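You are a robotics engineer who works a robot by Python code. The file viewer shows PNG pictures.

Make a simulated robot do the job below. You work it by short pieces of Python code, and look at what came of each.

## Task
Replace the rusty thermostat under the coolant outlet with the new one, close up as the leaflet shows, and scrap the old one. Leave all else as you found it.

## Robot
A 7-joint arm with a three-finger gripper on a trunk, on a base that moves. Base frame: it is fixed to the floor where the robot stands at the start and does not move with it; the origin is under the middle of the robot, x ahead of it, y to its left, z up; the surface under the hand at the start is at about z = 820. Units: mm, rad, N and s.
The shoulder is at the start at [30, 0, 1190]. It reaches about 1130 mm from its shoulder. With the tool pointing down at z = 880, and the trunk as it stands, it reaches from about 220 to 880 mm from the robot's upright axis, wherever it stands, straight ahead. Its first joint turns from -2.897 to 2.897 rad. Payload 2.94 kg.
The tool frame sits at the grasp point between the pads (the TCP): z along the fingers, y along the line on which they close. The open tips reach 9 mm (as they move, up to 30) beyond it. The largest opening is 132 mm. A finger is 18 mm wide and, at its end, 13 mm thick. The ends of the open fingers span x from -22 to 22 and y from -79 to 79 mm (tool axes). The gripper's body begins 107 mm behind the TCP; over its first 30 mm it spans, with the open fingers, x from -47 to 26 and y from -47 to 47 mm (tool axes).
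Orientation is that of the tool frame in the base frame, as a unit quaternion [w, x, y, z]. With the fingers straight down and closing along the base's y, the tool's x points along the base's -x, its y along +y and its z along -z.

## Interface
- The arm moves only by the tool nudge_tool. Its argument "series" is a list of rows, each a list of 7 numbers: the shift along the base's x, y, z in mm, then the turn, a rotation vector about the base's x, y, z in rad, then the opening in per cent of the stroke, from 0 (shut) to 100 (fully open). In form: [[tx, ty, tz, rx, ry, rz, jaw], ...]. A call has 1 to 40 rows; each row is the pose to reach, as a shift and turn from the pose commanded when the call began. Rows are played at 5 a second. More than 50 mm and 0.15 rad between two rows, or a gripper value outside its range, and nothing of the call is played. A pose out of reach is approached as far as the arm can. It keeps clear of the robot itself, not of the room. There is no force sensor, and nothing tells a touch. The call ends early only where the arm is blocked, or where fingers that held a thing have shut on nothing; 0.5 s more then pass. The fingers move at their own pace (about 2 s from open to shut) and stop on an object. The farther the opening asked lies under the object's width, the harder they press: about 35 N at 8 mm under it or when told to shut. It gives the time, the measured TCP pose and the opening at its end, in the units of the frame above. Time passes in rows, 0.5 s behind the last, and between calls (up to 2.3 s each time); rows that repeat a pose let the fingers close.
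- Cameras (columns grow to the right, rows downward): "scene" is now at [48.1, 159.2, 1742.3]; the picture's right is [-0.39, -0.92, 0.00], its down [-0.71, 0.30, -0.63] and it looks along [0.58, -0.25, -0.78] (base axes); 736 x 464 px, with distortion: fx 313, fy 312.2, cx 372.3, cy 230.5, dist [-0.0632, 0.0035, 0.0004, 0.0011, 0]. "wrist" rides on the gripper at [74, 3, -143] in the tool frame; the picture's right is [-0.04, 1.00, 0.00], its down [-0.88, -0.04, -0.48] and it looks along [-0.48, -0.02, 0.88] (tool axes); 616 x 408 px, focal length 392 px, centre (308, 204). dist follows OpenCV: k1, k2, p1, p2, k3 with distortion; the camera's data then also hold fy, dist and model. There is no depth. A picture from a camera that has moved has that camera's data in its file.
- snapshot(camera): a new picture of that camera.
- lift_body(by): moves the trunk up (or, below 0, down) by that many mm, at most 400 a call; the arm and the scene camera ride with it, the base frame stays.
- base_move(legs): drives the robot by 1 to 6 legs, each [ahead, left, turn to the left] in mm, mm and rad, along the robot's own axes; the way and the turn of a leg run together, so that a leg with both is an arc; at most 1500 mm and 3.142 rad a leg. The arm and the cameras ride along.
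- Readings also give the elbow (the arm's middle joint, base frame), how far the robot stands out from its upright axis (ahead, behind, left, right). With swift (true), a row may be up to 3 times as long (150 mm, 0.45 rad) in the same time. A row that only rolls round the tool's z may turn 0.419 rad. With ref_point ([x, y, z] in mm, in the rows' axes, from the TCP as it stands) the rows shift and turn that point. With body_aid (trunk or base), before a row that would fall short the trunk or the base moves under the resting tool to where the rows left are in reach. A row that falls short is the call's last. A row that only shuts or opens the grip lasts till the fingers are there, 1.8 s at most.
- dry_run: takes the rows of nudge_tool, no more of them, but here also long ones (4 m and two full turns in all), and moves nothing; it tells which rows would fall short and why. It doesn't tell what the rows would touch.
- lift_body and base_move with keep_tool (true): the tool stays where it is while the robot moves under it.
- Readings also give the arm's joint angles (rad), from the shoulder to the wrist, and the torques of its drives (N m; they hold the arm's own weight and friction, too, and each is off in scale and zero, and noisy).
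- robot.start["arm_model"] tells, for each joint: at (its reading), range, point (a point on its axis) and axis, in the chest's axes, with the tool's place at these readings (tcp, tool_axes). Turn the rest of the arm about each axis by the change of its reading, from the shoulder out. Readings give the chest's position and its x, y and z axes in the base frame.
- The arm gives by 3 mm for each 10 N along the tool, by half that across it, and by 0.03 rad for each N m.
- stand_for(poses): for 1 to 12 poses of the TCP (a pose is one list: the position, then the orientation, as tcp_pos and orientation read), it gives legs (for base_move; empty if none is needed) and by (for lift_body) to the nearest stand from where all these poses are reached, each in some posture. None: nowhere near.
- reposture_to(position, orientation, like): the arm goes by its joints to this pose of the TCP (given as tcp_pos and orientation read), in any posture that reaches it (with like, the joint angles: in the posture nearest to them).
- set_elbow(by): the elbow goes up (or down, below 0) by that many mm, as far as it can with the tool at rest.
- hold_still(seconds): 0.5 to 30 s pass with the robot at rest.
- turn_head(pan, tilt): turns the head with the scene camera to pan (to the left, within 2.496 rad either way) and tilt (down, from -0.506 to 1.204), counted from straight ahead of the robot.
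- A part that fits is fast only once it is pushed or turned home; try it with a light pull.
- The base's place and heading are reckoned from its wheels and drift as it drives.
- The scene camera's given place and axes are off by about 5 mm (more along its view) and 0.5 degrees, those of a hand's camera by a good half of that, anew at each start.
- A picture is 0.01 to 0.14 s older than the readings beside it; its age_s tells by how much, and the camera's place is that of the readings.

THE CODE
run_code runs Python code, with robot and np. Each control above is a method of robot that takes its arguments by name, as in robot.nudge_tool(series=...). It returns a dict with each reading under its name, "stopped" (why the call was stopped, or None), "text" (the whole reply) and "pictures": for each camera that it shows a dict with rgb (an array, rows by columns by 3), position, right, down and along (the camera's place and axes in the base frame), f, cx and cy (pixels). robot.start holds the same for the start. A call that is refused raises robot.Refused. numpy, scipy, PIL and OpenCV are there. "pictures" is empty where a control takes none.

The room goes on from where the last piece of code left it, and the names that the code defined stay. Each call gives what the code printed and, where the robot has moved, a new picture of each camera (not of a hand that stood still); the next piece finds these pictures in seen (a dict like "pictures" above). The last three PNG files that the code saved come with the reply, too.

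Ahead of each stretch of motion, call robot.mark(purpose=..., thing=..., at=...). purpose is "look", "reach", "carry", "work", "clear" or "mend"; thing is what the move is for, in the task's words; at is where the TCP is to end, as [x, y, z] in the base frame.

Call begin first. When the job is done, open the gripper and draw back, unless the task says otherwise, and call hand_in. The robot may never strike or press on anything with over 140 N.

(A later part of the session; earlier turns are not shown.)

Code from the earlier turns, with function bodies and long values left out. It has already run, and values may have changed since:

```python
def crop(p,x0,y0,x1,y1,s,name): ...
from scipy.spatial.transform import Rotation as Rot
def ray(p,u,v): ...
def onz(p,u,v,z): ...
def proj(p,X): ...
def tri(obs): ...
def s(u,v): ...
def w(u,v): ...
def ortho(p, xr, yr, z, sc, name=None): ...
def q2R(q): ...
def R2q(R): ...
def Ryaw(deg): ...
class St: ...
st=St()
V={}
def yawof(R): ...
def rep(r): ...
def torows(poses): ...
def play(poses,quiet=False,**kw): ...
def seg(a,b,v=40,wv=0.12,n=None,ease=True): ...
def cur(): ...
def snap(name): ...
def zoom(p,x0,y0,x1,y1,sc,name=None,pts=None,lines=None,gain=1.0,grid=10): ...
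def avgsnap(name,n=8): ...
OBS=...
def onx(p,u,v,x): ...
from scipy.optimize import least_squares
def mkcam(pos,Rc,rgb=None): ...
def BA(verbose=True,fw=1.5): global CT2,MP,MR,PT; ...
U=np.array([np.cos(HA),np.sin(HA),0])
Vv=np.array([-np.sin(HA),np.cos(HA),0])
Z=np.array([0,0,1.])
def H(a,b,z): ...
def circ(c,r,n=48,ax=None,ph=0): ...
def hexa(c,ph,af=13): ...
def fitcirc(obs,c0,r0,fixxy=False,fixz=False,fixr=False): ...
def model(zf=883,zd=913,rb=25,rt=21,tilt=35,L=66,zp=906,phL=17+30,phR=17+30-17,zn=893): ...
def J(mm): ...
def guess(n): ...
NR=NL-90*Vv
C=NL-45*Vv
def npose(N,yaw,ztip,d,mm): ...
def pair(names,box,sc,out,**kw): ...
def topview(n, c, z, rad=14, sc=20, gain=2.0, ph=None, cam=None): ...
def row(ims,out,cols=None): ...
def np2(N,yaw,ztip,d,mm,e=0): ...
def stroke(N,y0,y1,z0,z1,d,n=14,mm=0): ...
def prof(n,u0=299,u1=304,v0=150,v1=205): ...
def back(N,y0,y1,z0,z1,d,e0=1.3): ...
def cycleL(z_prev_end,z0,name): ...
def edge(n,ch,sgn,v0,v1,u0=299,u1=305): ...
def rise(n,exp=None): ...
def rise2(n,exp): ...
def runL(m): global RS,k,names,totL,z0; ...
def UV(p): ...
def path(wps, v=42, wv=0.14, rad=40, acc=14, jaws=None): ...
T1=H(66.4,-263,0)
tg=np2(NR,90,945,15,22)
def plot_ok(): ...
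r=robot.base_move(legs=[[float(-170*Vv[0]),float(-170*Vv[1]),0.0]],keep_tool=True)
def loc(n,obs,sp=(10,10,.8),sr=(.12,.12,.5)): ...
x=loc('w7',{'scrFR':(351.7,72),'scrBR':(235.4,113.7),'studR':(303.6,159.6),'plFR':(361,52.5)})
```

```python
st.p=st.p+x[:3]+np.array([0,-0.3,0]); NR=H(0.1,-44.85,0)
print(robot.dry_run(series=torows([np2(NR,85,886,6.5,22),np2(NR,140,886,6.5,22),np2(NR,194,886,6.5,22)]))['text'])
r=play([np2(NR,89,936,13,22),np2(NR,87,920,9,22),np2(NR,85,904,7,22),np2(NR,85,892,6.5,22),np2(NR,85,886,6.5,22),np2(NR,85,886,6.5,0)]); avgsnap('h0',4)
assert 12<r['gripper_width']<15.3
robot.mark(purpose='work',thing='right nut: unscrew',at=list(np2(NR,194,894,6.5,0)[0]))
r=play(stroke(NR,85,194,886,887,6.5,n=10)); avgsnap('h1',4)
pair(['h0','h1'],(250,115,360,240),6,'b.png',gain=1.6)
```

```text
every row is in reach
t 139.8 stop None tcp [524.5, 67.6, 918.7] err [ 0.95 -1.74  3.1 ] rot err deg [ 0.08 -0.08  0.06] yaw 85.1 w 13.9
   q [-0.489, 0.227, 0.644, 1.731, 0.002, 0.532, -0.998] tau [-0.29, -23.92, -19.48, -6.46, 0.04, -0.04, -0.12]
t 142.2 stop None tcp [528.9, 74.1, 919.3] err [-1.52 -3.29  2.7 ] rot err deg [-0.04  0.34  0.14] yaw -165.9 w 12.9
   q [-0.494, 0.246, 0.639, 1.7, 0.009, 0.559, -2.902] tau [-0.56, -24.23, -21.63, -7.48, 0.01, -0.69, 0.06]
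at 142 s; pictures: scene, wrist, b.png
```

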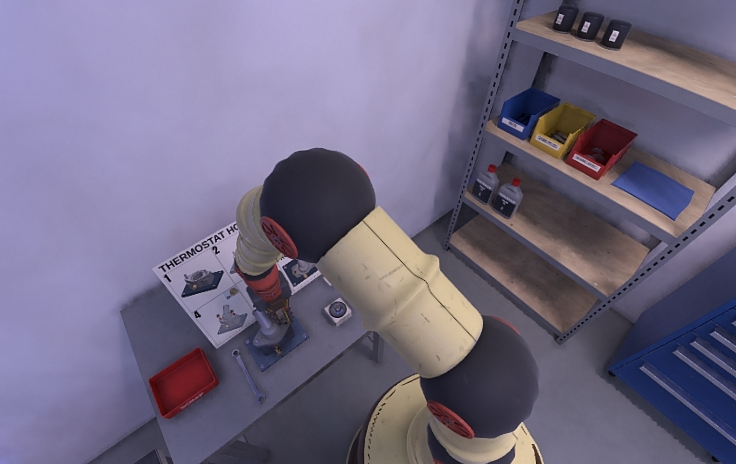

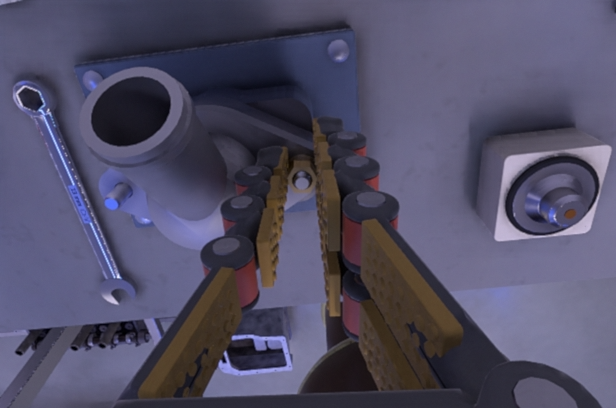

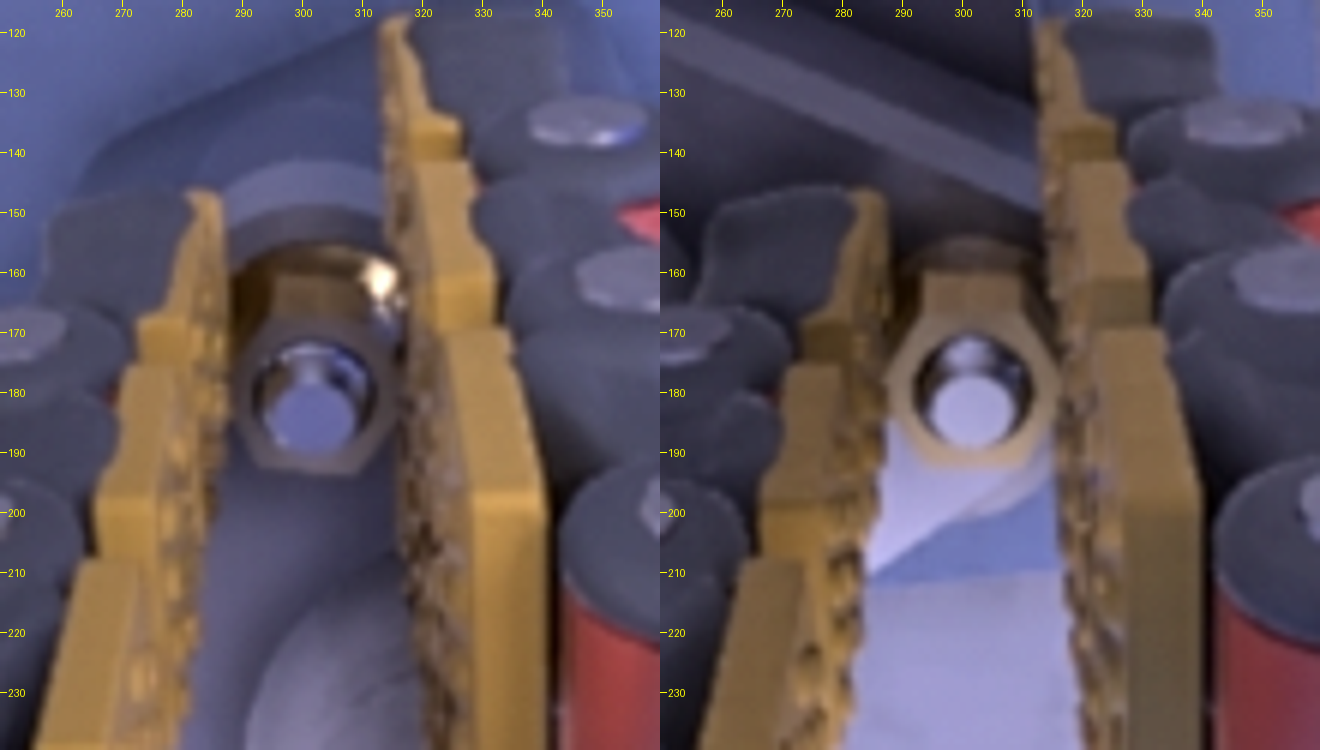

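```python
totR=117; kR=1; zR=886.2; zend=887
def runR(m,pull=0.8):
    global kR,zR,totR,zend
    names=[f'h{kR}']
    for i in range(m):
        kR+=1; zR+=.42
        ps=back(NR,194,85,zend,zR,7)+[np2(NR,85,zR,7,0)]+stroke(NR,85,194,zR,zR+pull,7,n=9); zend=zR+pull
        r=play(ps,quiet=True); avgsnap(f'h{kR}',4); totR+=120; names.append(f'h{kR}')
        print(kR,totR,'w',r['gripper_width'],'ez %.1f'%(r['tcp_pos'][2]-st.p[2]),r['joint torques'])
        if not 12.3<r['gripper_width']<14: break
    pair(names[-6:],(280,145,325,205),5,'b.png',gain=1.4)
runR(4)
```

```text
2 237 w 12.7 ez 3.6 [-2.69, -25.72, -21.84, -6.53, 0.32, 0.39, -0.06]
3 357 w 13.3 ez 3.4 [-1.17, -22.9, -18.98, -5.47, 0.15, 0.15, 0.02]
4 477 w 13.3 ez 2.7 [-1.21, -25.55, -20.39, -6.94, 0.26, 0.48, 0.15]
5 597 w 12.8 ez 2.4 [-2.65, -26.14, -21.77, -7.48, 0.57, 0.14, 0.2]
at 169 s; pictures: scene, wrist, b.png
```

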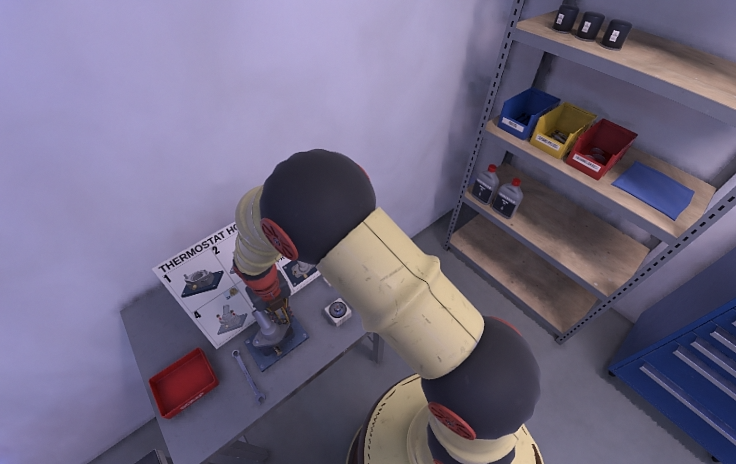

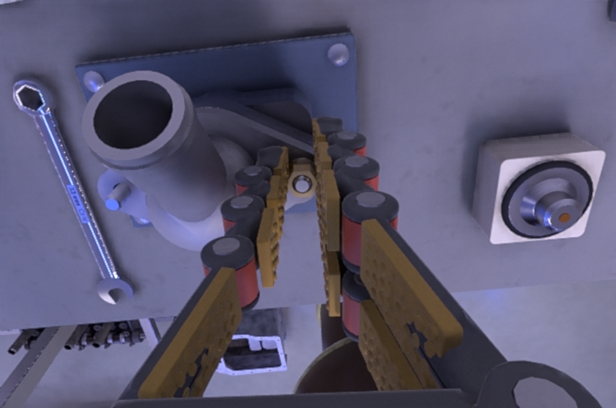

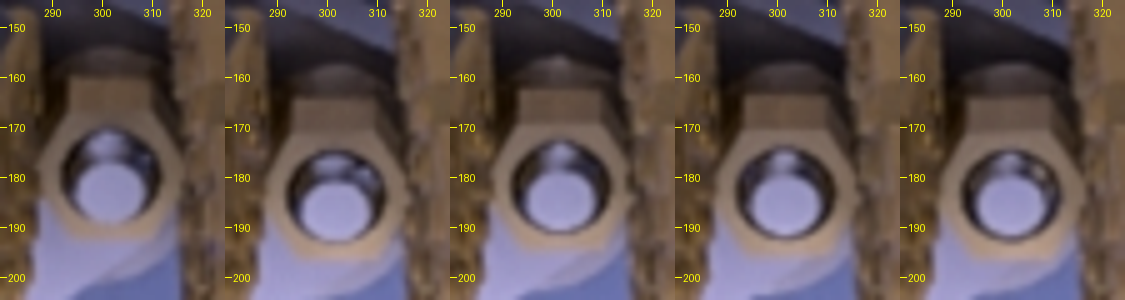

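```python
def runR(m,pull=0.8,d=6.6):
    global kR,zR,totR,zend
    for i in range(m):
        kR+=1; zR+=.42
        ps=back(NR,194,85,zend,zR,d)+[np2(NR,85,zR,d,0)]+stroke(NR,85,194,zR,zR+pull,d,n=9); zend=zR+pull
        r=play(ps,quiet=True); avgsnap(f'h{kR}',4); totR+=120
        print(kR,totR,'w',r['gripper_width'],'ez %.1f'%(r['tcp_pos'][2]-st.p[2]),r['joint torques'])
        assert 12.3<r['gripper_width']<14
runR(10); runR(1,pull=2.3)
pair(['h6','h9','h12','h14','h15','h16'],(280,145,325,205),5,'b.png',gain=1.4)
```

```text
6 717 w 13.1 ez 3.3 [-2.78, -23.87, -19.97, -7.23, 0.4, 0.13, -0.04]
7 837 w 13.1 ez 2.9 [0.59, -24.72, -20.15, -6.69, -0.03, -0.07, 0.0]
8 957 w 13.1 ez 2.9 [-0.49, -24.41, -19.78, -6.29, 0.16, -0.04, 0.07]
9 1077 w 13.1 ez 1.4 [-0.35, -24.25, -21.05, -5.6, -0.02, 0.71, -0.11]
10 1197 w 13.1 ez 2.7 [-1.37, -24.73, -20.07, -6.57, 0.6, 0.12, -0.03]
11 1317 w 12.9 ez 1.8 [-0.86, -24.83, -21.03, -5.93, 0.35, 1.13, 0.04]
12 1437 w 13.2 ez 3.4 [-1.8, -22.95, -20.1, -6.56, 0.64, 0.47, 0.01]
13 1557 w 13.2 ez 2.8 [-0.92, -23.64, -20.8, -6.82, 0.06, 0.11, 0.04]
14 1677 w 12.7 ez 2.9 [-2.61, -23.17, -19.43, -6.07, 0.46, 0.3, -0.04]
15 1797 w 13.3 ez 2.6 [-1.55, -23.16, -20.43, -6.64, 0.11, 0.21, -0.1]
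16 1917 w 13.3 ez 2.8 [-0.18, -23.87, -20.96, -7.42, 0.0, -0.39, -0.06]
at 244 s; pictures: scene, wrist, b.png
```

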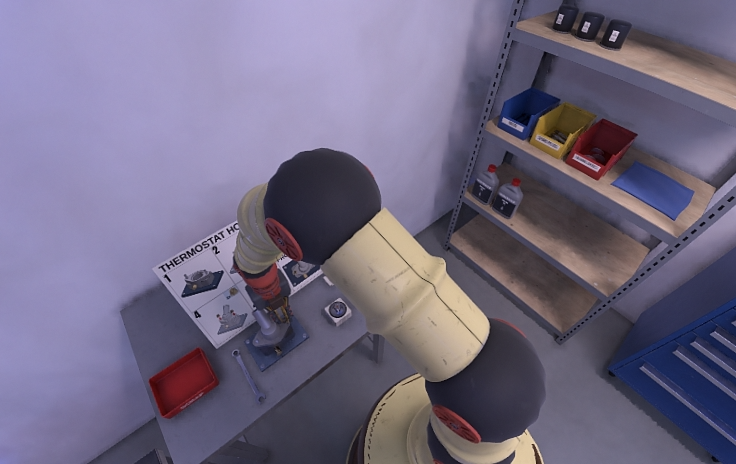

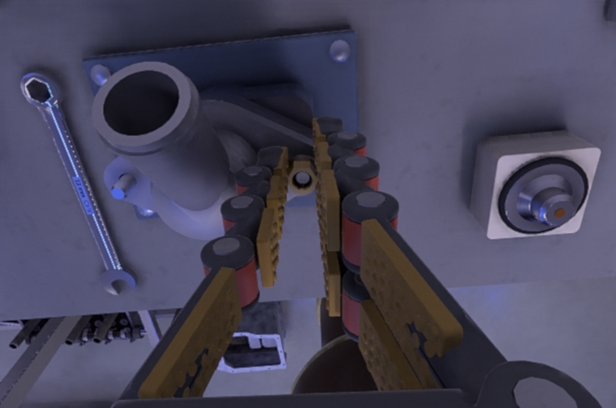

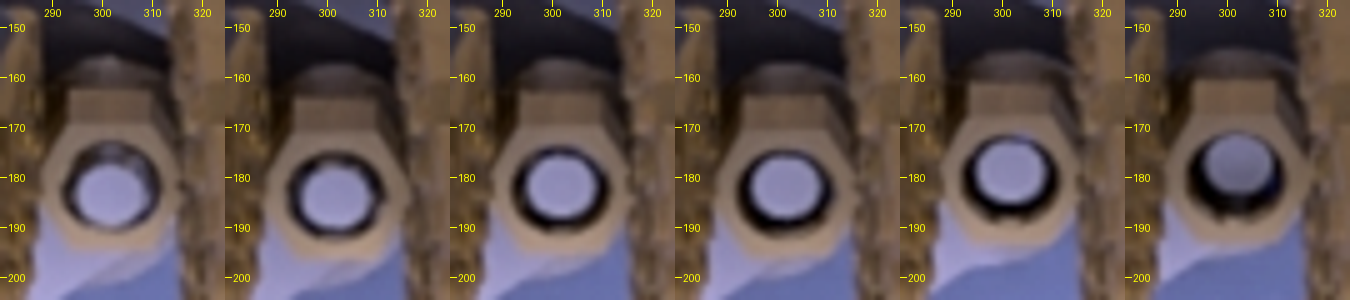

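```python
T2=H(45,-140,0)
robot.mark(purpose='carry',thing='right nut, to the bench beside the tray',at=list(np2(T2,69,821.5,6.6,0)[0]))
r=play([np2(NR,194,zend+dz,6.6,0) for dz in(2,5,9,16,26)]); avgsnap('h17',4)
pair(['h16','h17'],(250,115,360,240),6,'b.png',gain=1.4)
zoom(guess('h1'),0,20,300,300,4,'a.png',gain=1.5,pts=list(PT.values()))
zoom(guess('g7'),380,210,520,330,6,'c.png',gain=1.5)
```

```text
t 245.2 stop None tcp [532.0, 74.1, 954.6] err [ 1.48 -3.31  4.2 ] rot err deg [0.07 0.36 0.14] yaw -165.9 w 13.3
   q [-0.492, 0.183, 0.635, 1.695, 0.009, 0.63, -2.902] tau [-0.22, -23.14, -20.95, -8.06, -0.1, -0.15, 0.06]
at 245 s; pictures: scene, wrist, b.png, a.png, c.png
```

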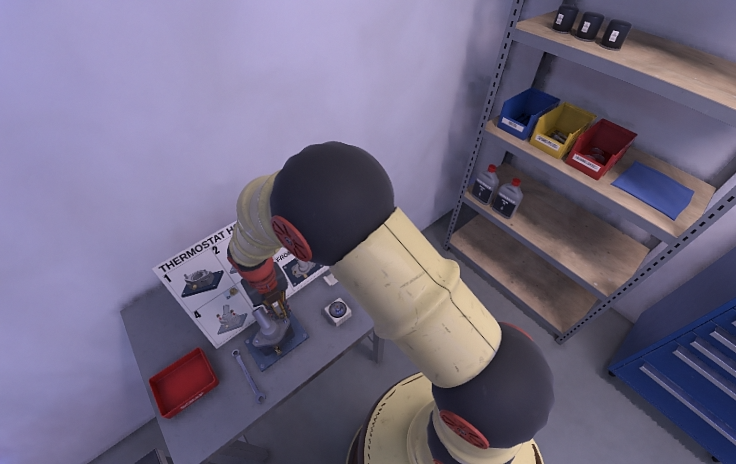

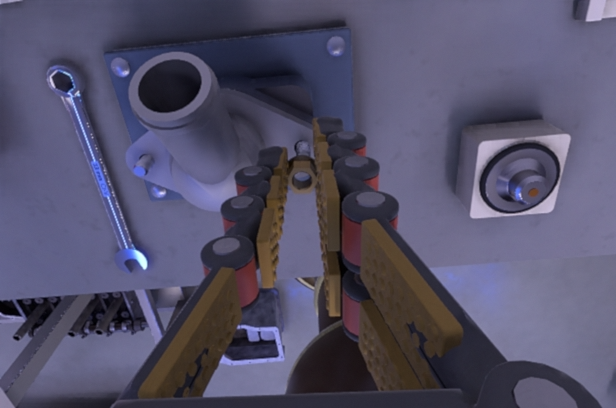

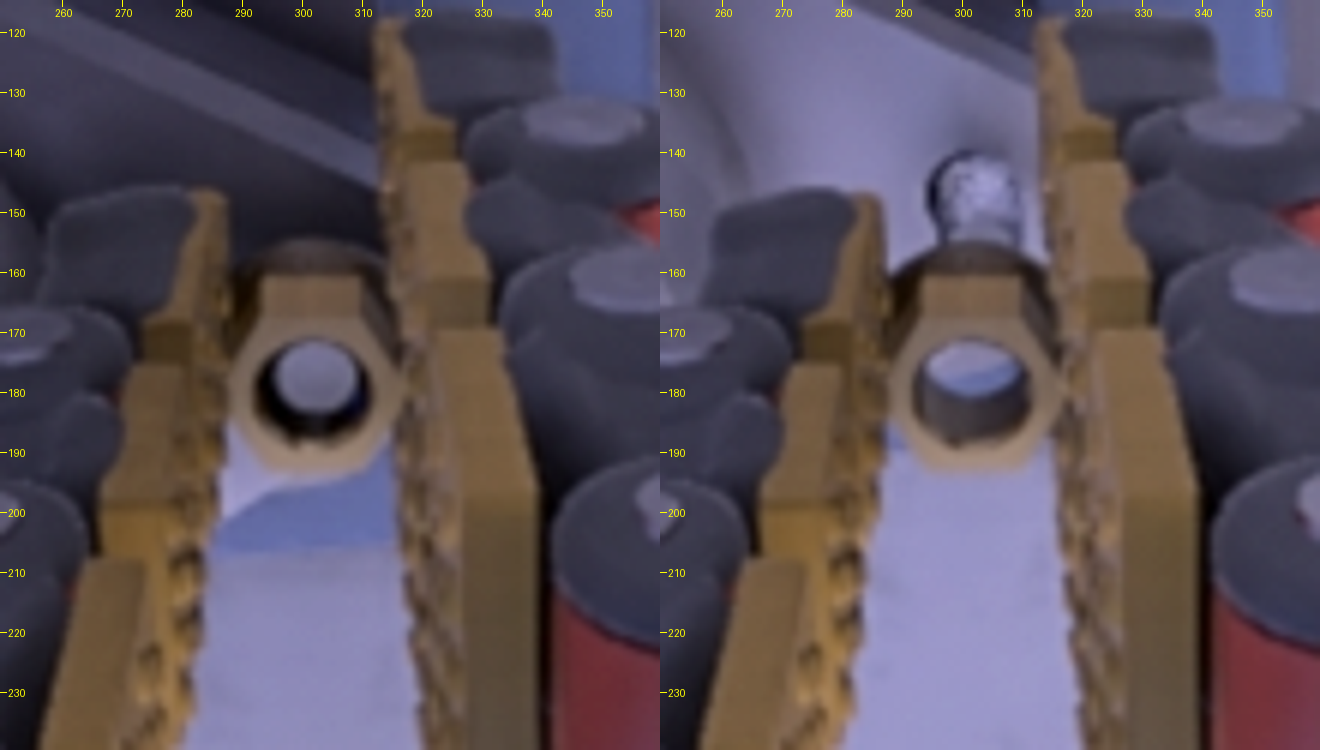

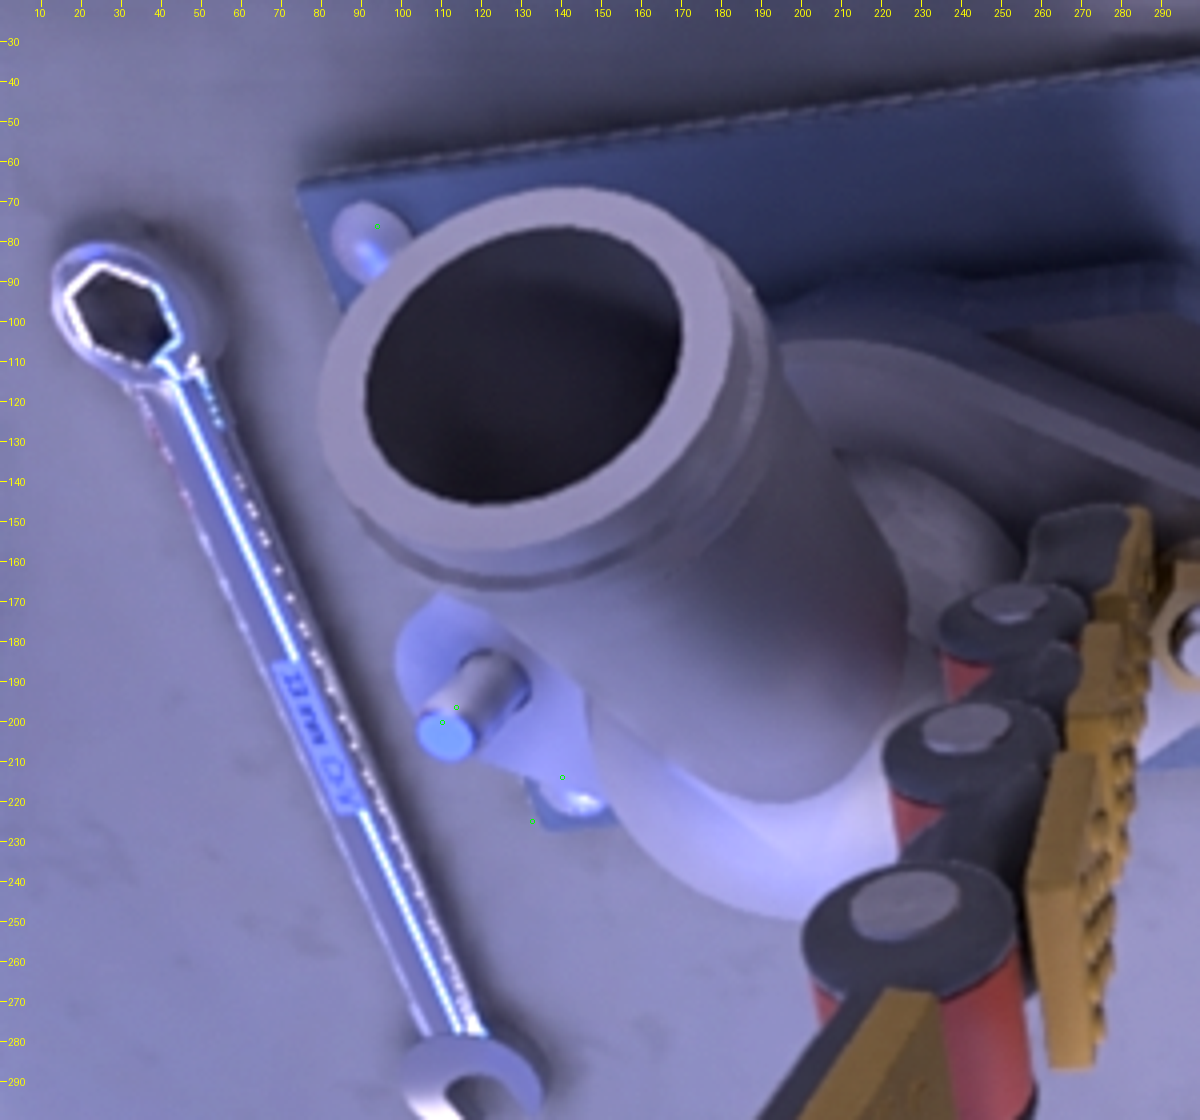

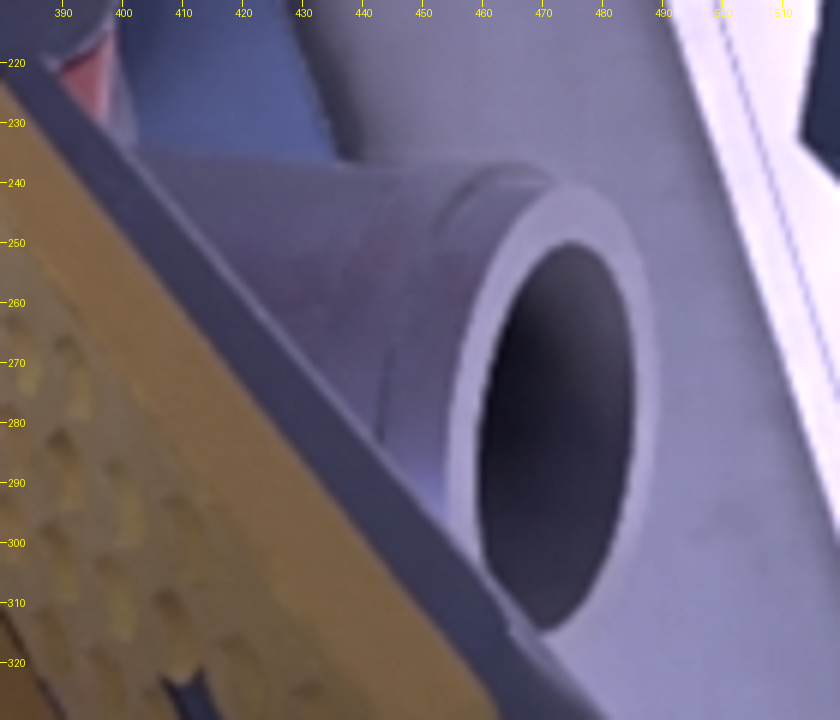

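```python
loc('h1',{'studL':(111.3,203.5),'scrBL':(92.5,80),'scrBR':(338,50)},sp=(1,1,1),sr=(.2,.2,.3))
pe={'h1':[(140,76),(170,103),(122,146),(91,118),(103,90),(158,130)],'g7':[(475,250),(485.5,277),(469,315),(459,288),(463,263),(482,298)],'w1':[(283,196.7),(283,203),(268,200.3),(298.5,199.5)]}
def res(x):
    ax=np.sin(x[2])*U+np.cos(x[2])*Z; cc=circ(H(x[0],x[4],x[1]),x[3],n=720,ax=ax); o=[]
    for n,l in pe.items():
        uv=proj(V[n]['cam'],cc)
        for q in l: o.append(np.min(np.linalg.norm(uv-q,axis=1)))
    return np.array(o)
s_=least_squares(res,[42,955,.75,11,0],diff_step=1e-3,x_scale=[1,1,.02,1,1]); print(s_.x,np.degrees(s_.x[2]),s_.fun)
r=play(path([np2(H(8,-80,0),178,925,6.6,0),np2(T2,69,880,6.6,0),np2(T2,69,835,6.6,0)],rad=25)+[np2(T2,69,826,6.6,0),np2(T2,69,821.5,6.6,0)]); avgsnap('t3',4)
pair(['h17','t3'],(270,135,335,205),8,'b.png',gain=1.4)
```

```text
loc h1 [-1.24  0.23 -0.98 -0.22  0.11 -1.43] res px [-0.09 -0.13  0.12 -0.45 -0.05  0.63]
[ 51.74 940.73   0.87  12.15   0.47] 49.81815484388635 [0.36 0.55 0.38 0.67 0.64 0.18 0.32 0.26 0.63 0.33 0.4  0.17 0.12 0.02 0.6  0.07]
t 250.1 stop None tcp [590.9, -11.5, 853.1] err [-1.34 -3.04  2.  ] rot err deg [-0.06 -0.32  0.22] yaw 69.2 w 13.3
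   q [-0.298, 0.374, 0.7, 1.583, -0.003, 0.475, -0.906] tau [-0.9, -27.8, -20.29, -5.73, -0.19, -0.24, 0.04]
at 250 s; pictures: scene, wrist, b.png
```

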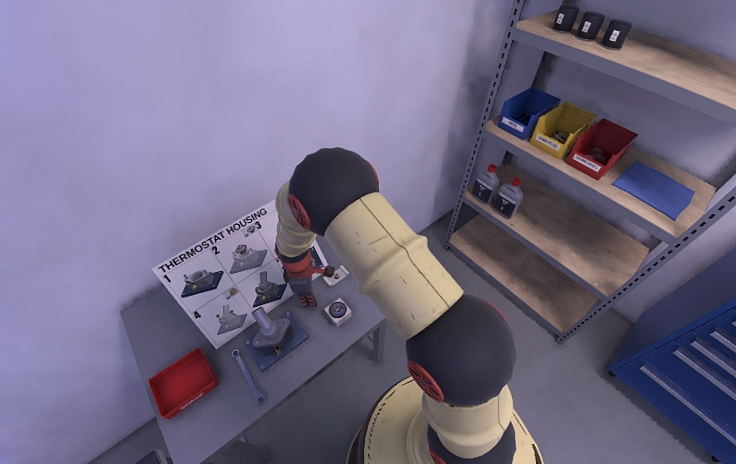

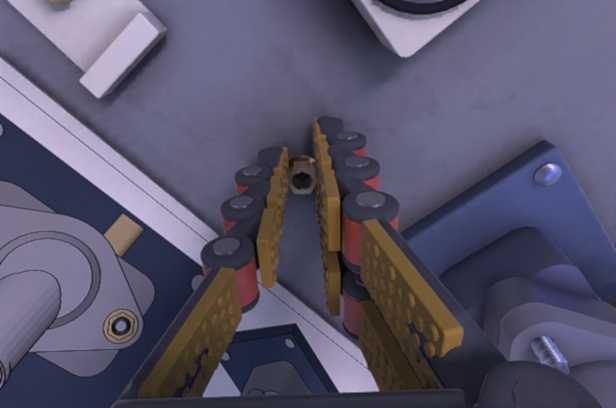

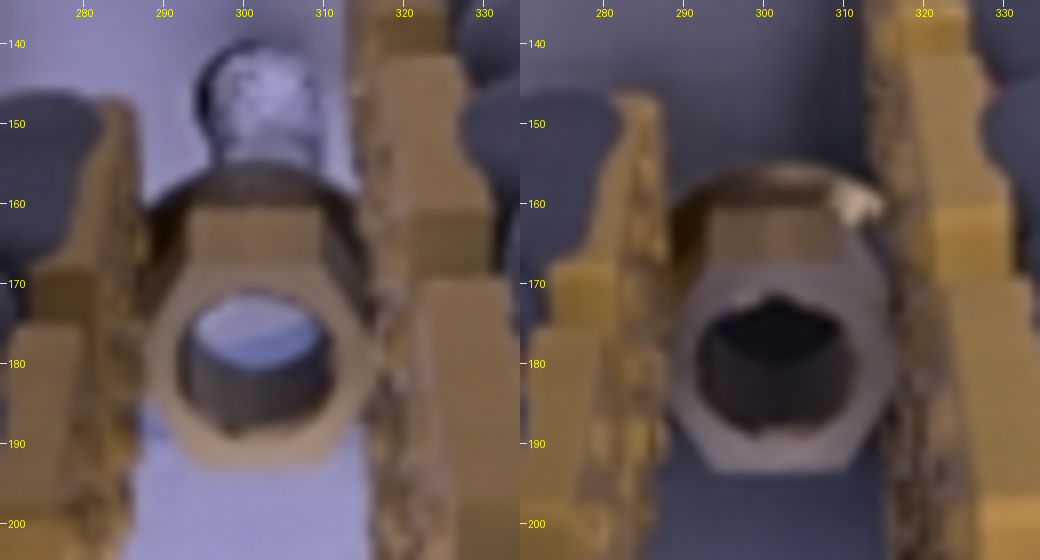

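```python
def tipz(mm): return np.interp(mm,[0,27,54,80,110,132],[29.7,29.5,27.6,23.8,16.5,9])
def gp(P_,yaw,ztip,mm,w=None,e=0,d=0):
    R=Ryaw(yaw); return (np.array([P_[0],P_[1],ztip+tipz(w if w is not None else mm)])+R.apply([d,e,0]),R,J(mm))
robot.mark(purpose='clear',thing='right nut',at=list(np2(T2,69,850,6.6,22)[0]))
r=play([np2(T2,69,821,6.6,0),np2(T2,69,821,6.6,22),np2(T2,69,830,6.6,22),np2(T2,69,850,6.6,22)]); avgsnap('t4',4)
robot.mark(purpose='reach',thing='coolant outlet',at=list(gp(C,16.8,887,54)[0]))
r=play(path([gp(H(35,-115,0),55,965,54),gp(H(0,0,0),16.8,965,54),gp(C,16.8,922,54,e=.7)],rad=40)); avgsnap('o1',4)
zoom(guess('o1'),110,20,490,300,3,'a.png',gain=1.4,pts=list(PT.values()),lines=[circ(H(0,0,912.5),21)])
zoom(guess('t4'),250,110,360,200,6,'b.png',gain=1.4,lines=[circ(T2+827.5*Z,4.5)])
```

```text
t 251.9 stop None tcp [592.0, -11.2, 883.5] err [-0.24 -2.74  3.9 ] rot err deg [ 0.01 -0.41  0.22] yaw 69.2 w 22.0
   q [-0.3, 0.326, 0.677, 1.606, -0.005, 0.522, -0.904] tau [-0.49, -25.19, -20.7, -7.42, -0.04, -0.22, 0.05]
t 254.6 stop None tcp [510.2, 116.1, 952.7] err [-0.65 -3.29  3.1 ] rot err deg [-0.11 -0.02  0.11] yaw 16.9 w 53.9
   q [-0.586, 0.187, 0.639, 1.688, 0.0, 0.625, 0.29] tau [-0.74, -23.71, -20.84, -7.5, 0.07, -0.4, -0.02]
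at 255 s; pictures: scene, wrist, a.png, b.png
```

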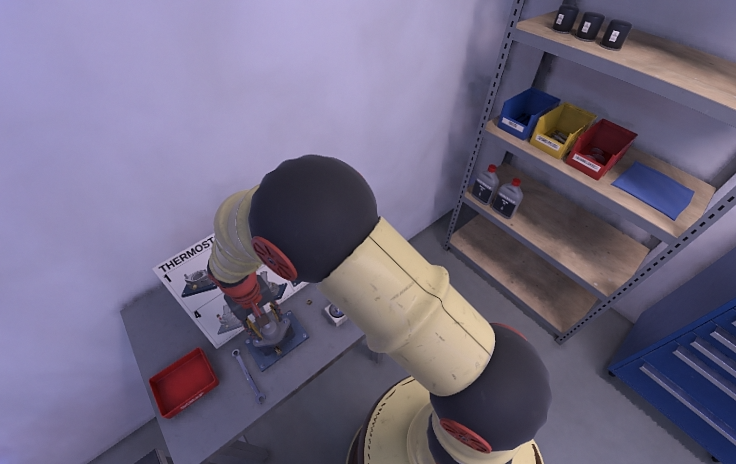

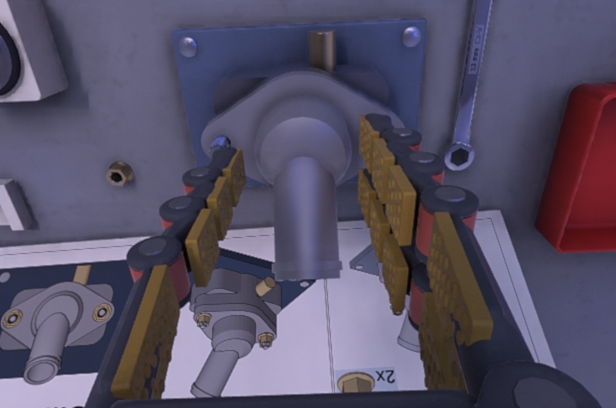

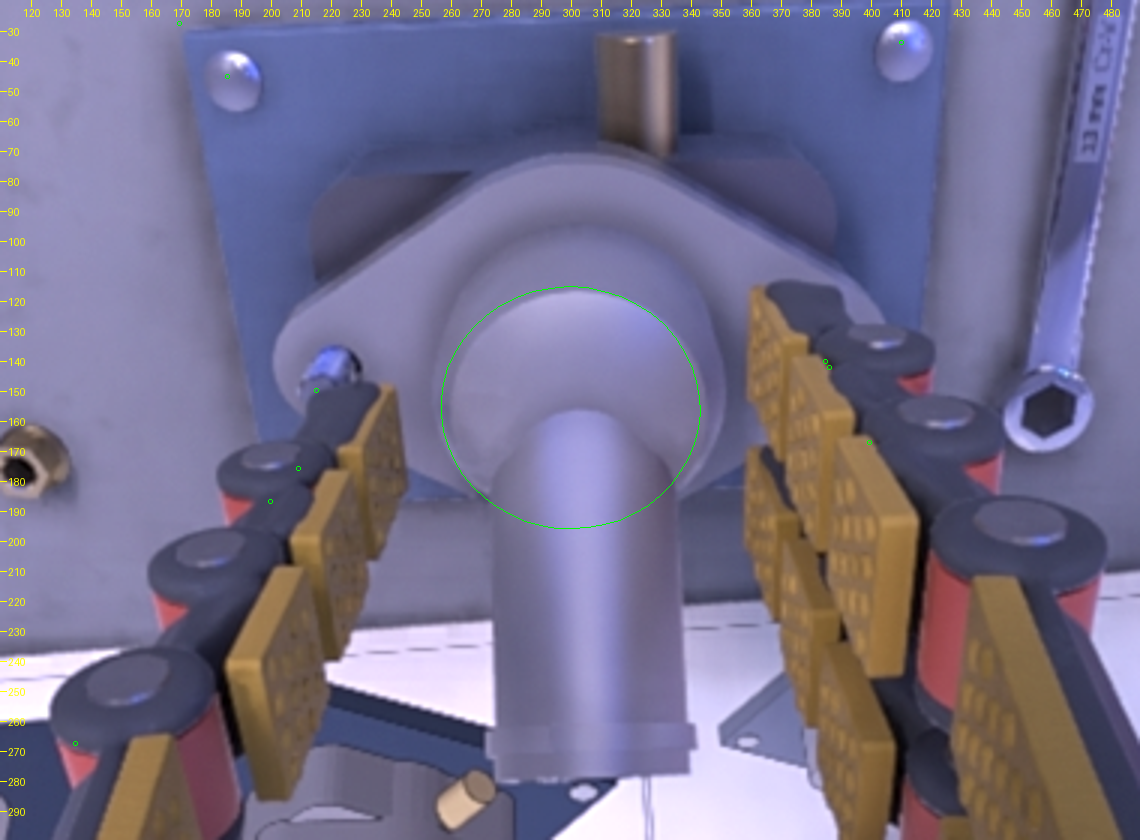

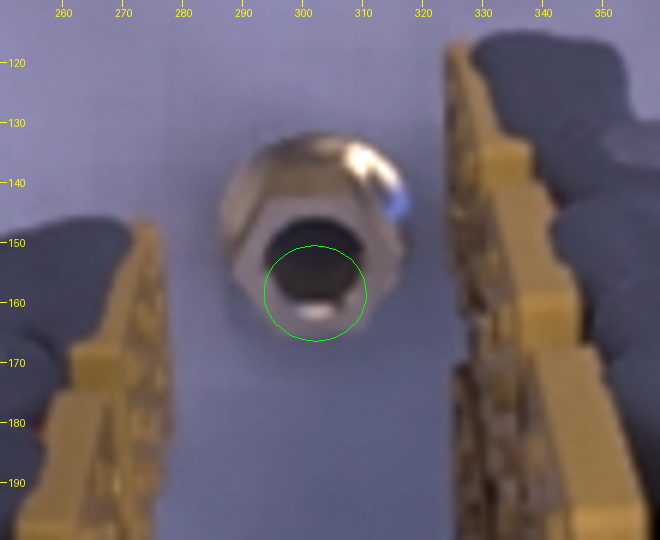

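```python
x=loc('o1',{'scrFR':(187.3,46.3),'scrFL':(411,36.5)},sp=(1.5,1.5,.8),sr=(.12,.12,.3))
CT2=mkcam(MP,MR)
print('tips',onx(CT2,359.5,116,22),onx(CT2,241.3,148.5,9))
cd=fitcirc({'o1':[(301,116.3),(259.7,156),(344.3,156),(272,128),(332,127)]},H(0,0,912.5),21,fixz=True); print(cd,UV(cd[0]))
print('nut2',UV(tri([(V['o1']['cam'],114.3,177.3),(V['t4']['cam'],302,154.3)])[0]))
st.p=st.p+x[:3]*np.array([1,1,.7])
OC=cd[0].copy(); OC=(OC+C)/2
r=play([gp(OC,16.8,z,54,e=.6) for z in(916,906,896,890,887.5)]); avgsnap('o2',4)
zoom(guess('o2'),160,70,450,250,4,'a.png',gain=1.4,lines=[circ(H(0,0,912.5),21)])
```

```text
loc o1 [-0.97 -0.84  0.44 -0.02  0.02  0.32] res px [-0.15  0.13  0.12 -0.14]
tips [22.   26.7  28.64] [  9.   -27.08  28.87]
(array([509.93, 118.99, 912.5 ]), np.float64(20.640062749838165), np.float64(0.12906892137838172)) [ -1.     0.59 912.5 ]
nut2 [  44.27 -141.28  825.77]
t 255.8 stop None tcp [511.0, 116.4, 917.6] err [ 0.68 -3.03  2.5 ] rot err deg [0.   0.   0.34] yaw 17.1 w 53.9
   q [-0.586, 0.239, 0.667, 1.669, 0.0, 0.564, 0.288] tau [-0.55, -24.45, -20.59, -6.18, -0.09, -0.3, -0.06]
at 256 s; pictures: scene, wrist, a.png
```

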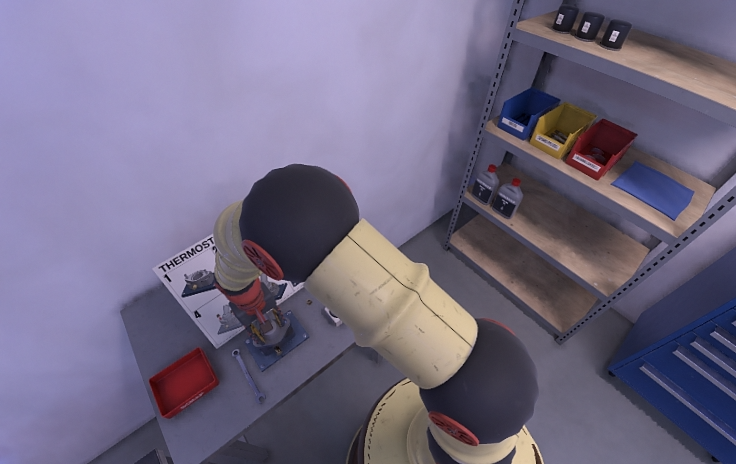

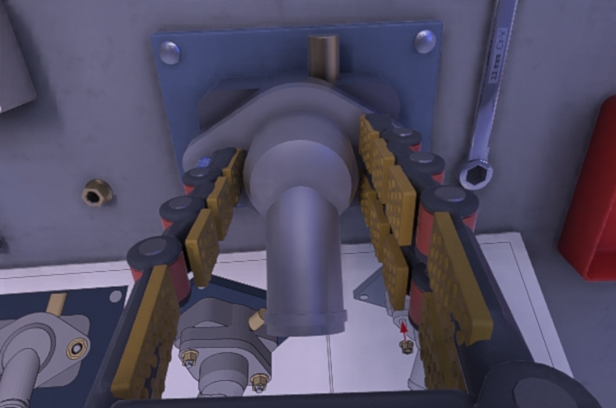

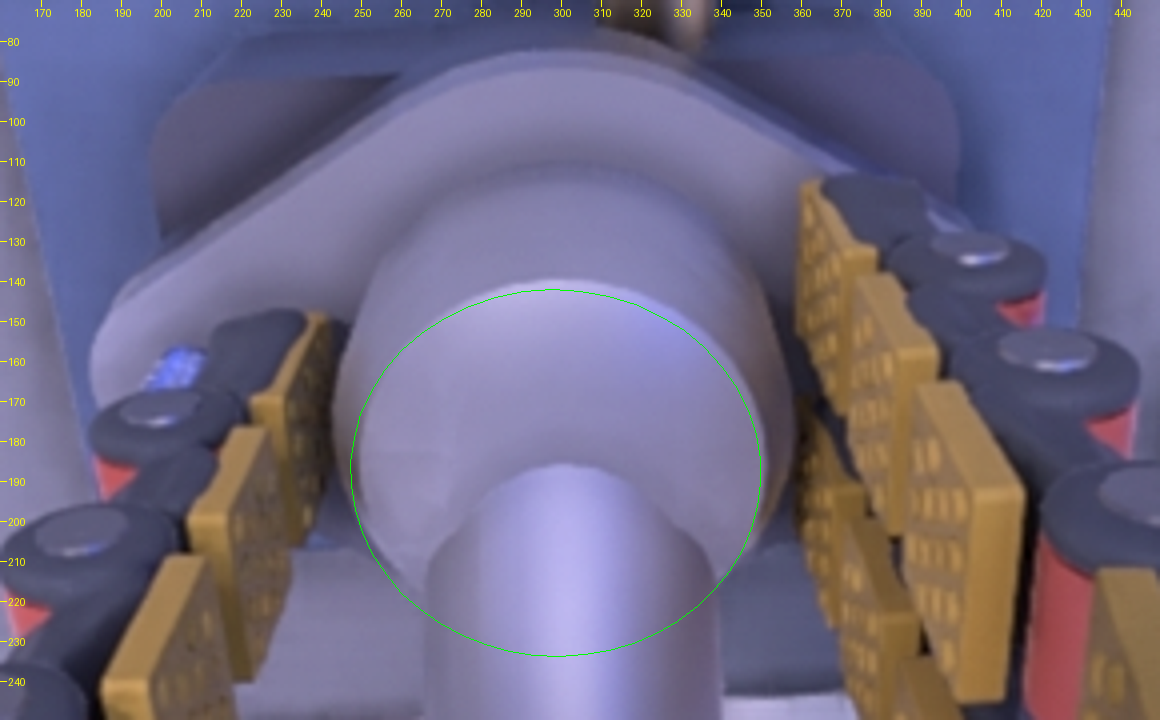

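```python
def og(P_,dz,mm=0,e=.2,yaw=16.8): return gp(P_,yaw,887.5+dz,mm,w=54,e=e)
r=play([og(OC,0,54),og(OC,0)]); avgsnap('o3',4)
assert 46<r['gripper_width']<52
OP=H(-50,-310,0)
robot.mark(purpose='carry',thing='coolant outlet, off the studs and onto the bench',at=list(og(OP,-55)[0]))
r=play([og(OC,dz) for dz in(2,6,11,17,24,33,45,55)]); avgsnap('o4',4)
pair(['o3','o4'],(160,40,450,340),2,'a.png',gain=1.4)
```

```text
t 257.2 stop None tcp [512.3, 116.7, 917.6] err [ 1.86 -2.35  2.5 ] rot err deg [-0.36  0.06  0.22] yaw 17.0 w 48.8
   q [-0.588, 0.239, 0.667, 1.669, -0.01, 0.567, 0.3] tau [-1.91, -24.44, -21.0, -7.33, 0.33, -0.25, -0.01]
t 259.3 stop None tcp [510.0, 117.6, 972.1] err [-0.44 -1.45  2.  ] rot err deg [-0.37  0.18  0.22] yaw 17.0 w 48.8
   q [-0.59, 0.166, 0.618, 1.689, -0.009, 0.67, 0.298] tau [-0.08, -24.59, -21.66, -9.14, -0.12, -0.2, -0.04]
at 259 s; pictures: scene, wrist, a.png
```

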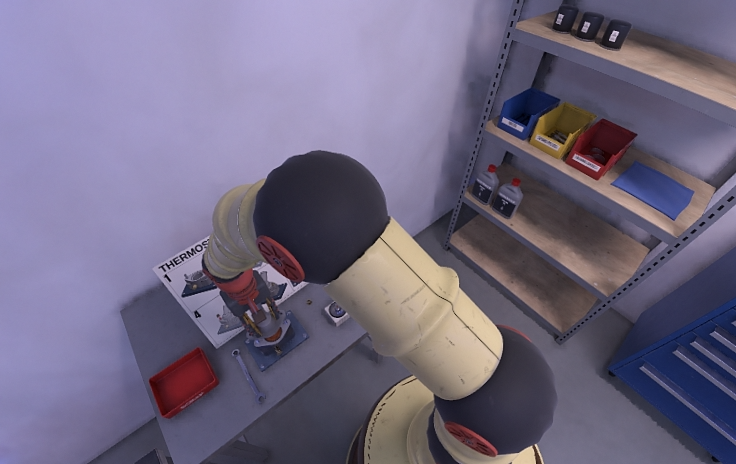

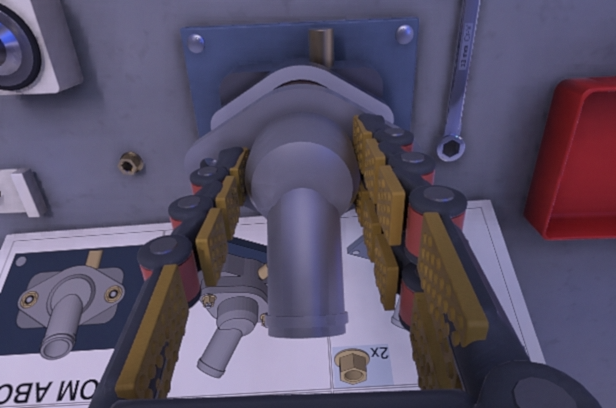

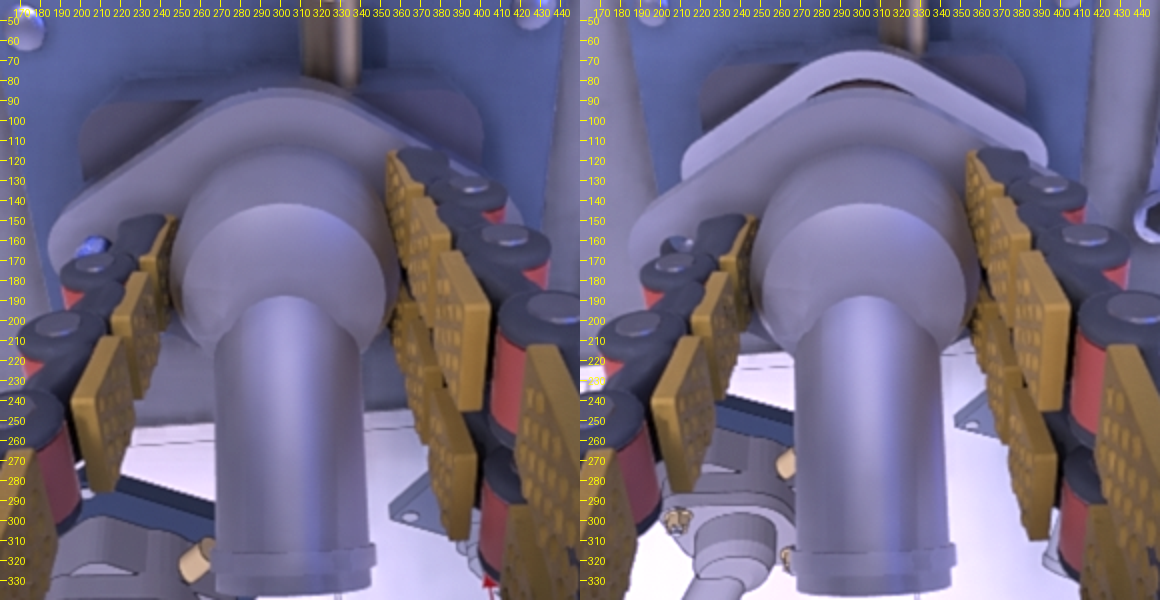

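```python
r=play(path([og(OP,55),og(OP,-42)],rad=55)+[og(OP,-51),og(OP,-55.5)]); avgsnap('o5',4)
pair(['o4','o5'],(160,40,450,340),2,'a.png',gain=1.4)
```

```text
t 262.6 stop None tcp [552.0, -194.3, 862.6] err [-0.73 -1.99  3.  ] rot err deg [-0.21 -0.15  0.11] yaw 16.9 w 48.8
   q [0.054, 0.248, 0.754, 1.73, -0.01, 0.405, -0.342] tau [0.38, -24.97, -20.13, -4.89, -0.01, -0.31, -0.03]
at 263 s; pictures: scene, wrist, a.png
```

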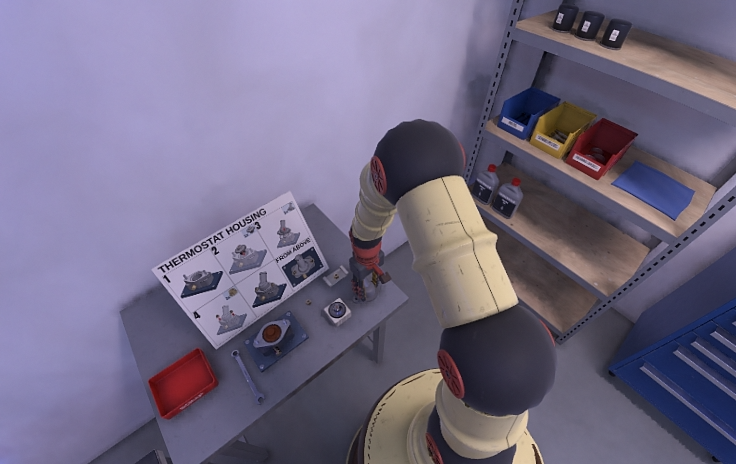

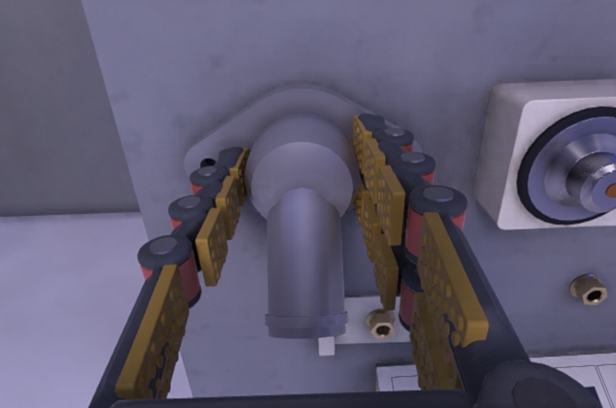

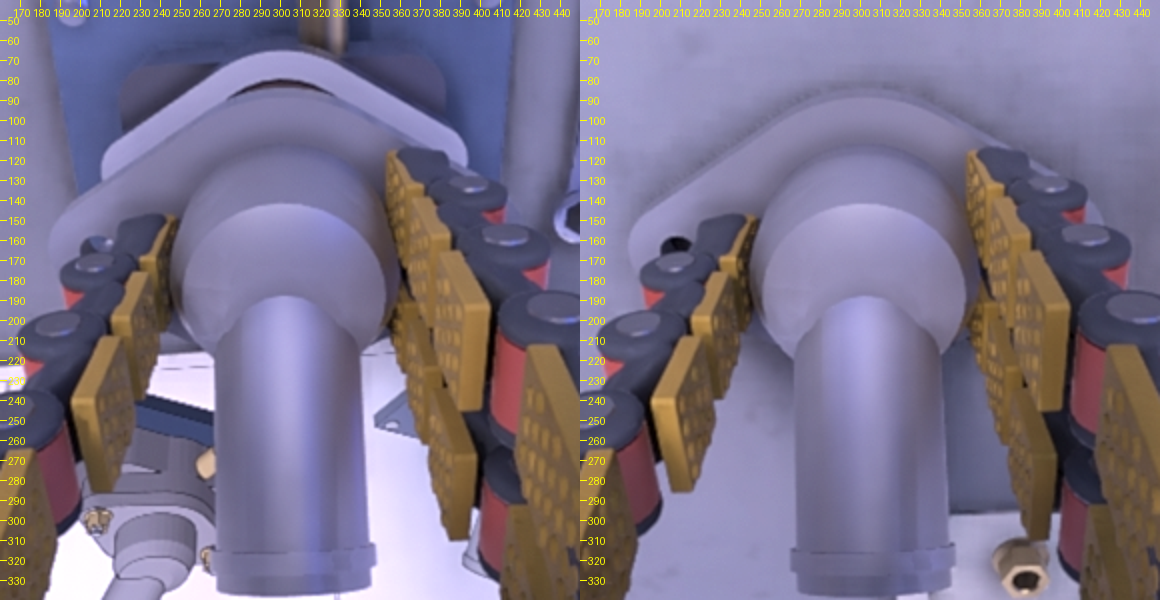

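```python
robot.mark(purpose='clear',thing='coolant outlet',at=list(og(OP,20)[0]))
r=play([og(OP,-56.2),og(OP,-56.2,60)]); avgsnap('o6',4)
r=play([og(OP,-52,60),og(OP,-38,60)],quiet=True) if False else r
ps=path([og(OP,52,60),gp(H(-35,-220,0),16.8,942,60),gp(C,16.8,942,34),gp(C,16.8,912,34)],rad=45)
robot.mark(purpose='reach',thing='rusty thermostat',at=list(gp(C,16.8,880,34)[0]))
r=play(ps); avgsnap('s1',4)
pair(['o5','o6'],(160,40,450,340),2,'a.png',gain=1.4)
zoom(guess('s1'),160,10,450,240,4,'b.png',gain=1.4,pts=list(PT.values()))
zoom(guess('h17'),440,105,590,235,7,'c.png',gain=1.4,pts=list(PT.values()))
```

```text
t 263.5 stop None tcp [551.5, -194.3, 862.4] err [-1.23 -1.99  3.5 ] rot err deg [-0.23 -0.03  0.11] yaw 16.9 w 59.8
   q [0.054, 0.248, 0.754, 1.73, -0.012, 0.405, -0.339] tau [-0.51, -22.95, -19.1, -6.12, -0.01, -0.25, -0.12]
t 266.8 stop None tcp [510.2, 115.8, 944.1] err [-0.86 -2.92  3.09] rot err deg [-0.23 -0.03  0.11] yaw 16.9 w 33.8
   q [-0.586, 0.201, 0.644, 1.684, -0.007, 0.611, 0.295] tau [0.0, -23.1, -20.17, -7.85, 0.06, -0.3, 0.06]
at 267 s; pictures: scene, wrist, a.png, b.png, c.png
```

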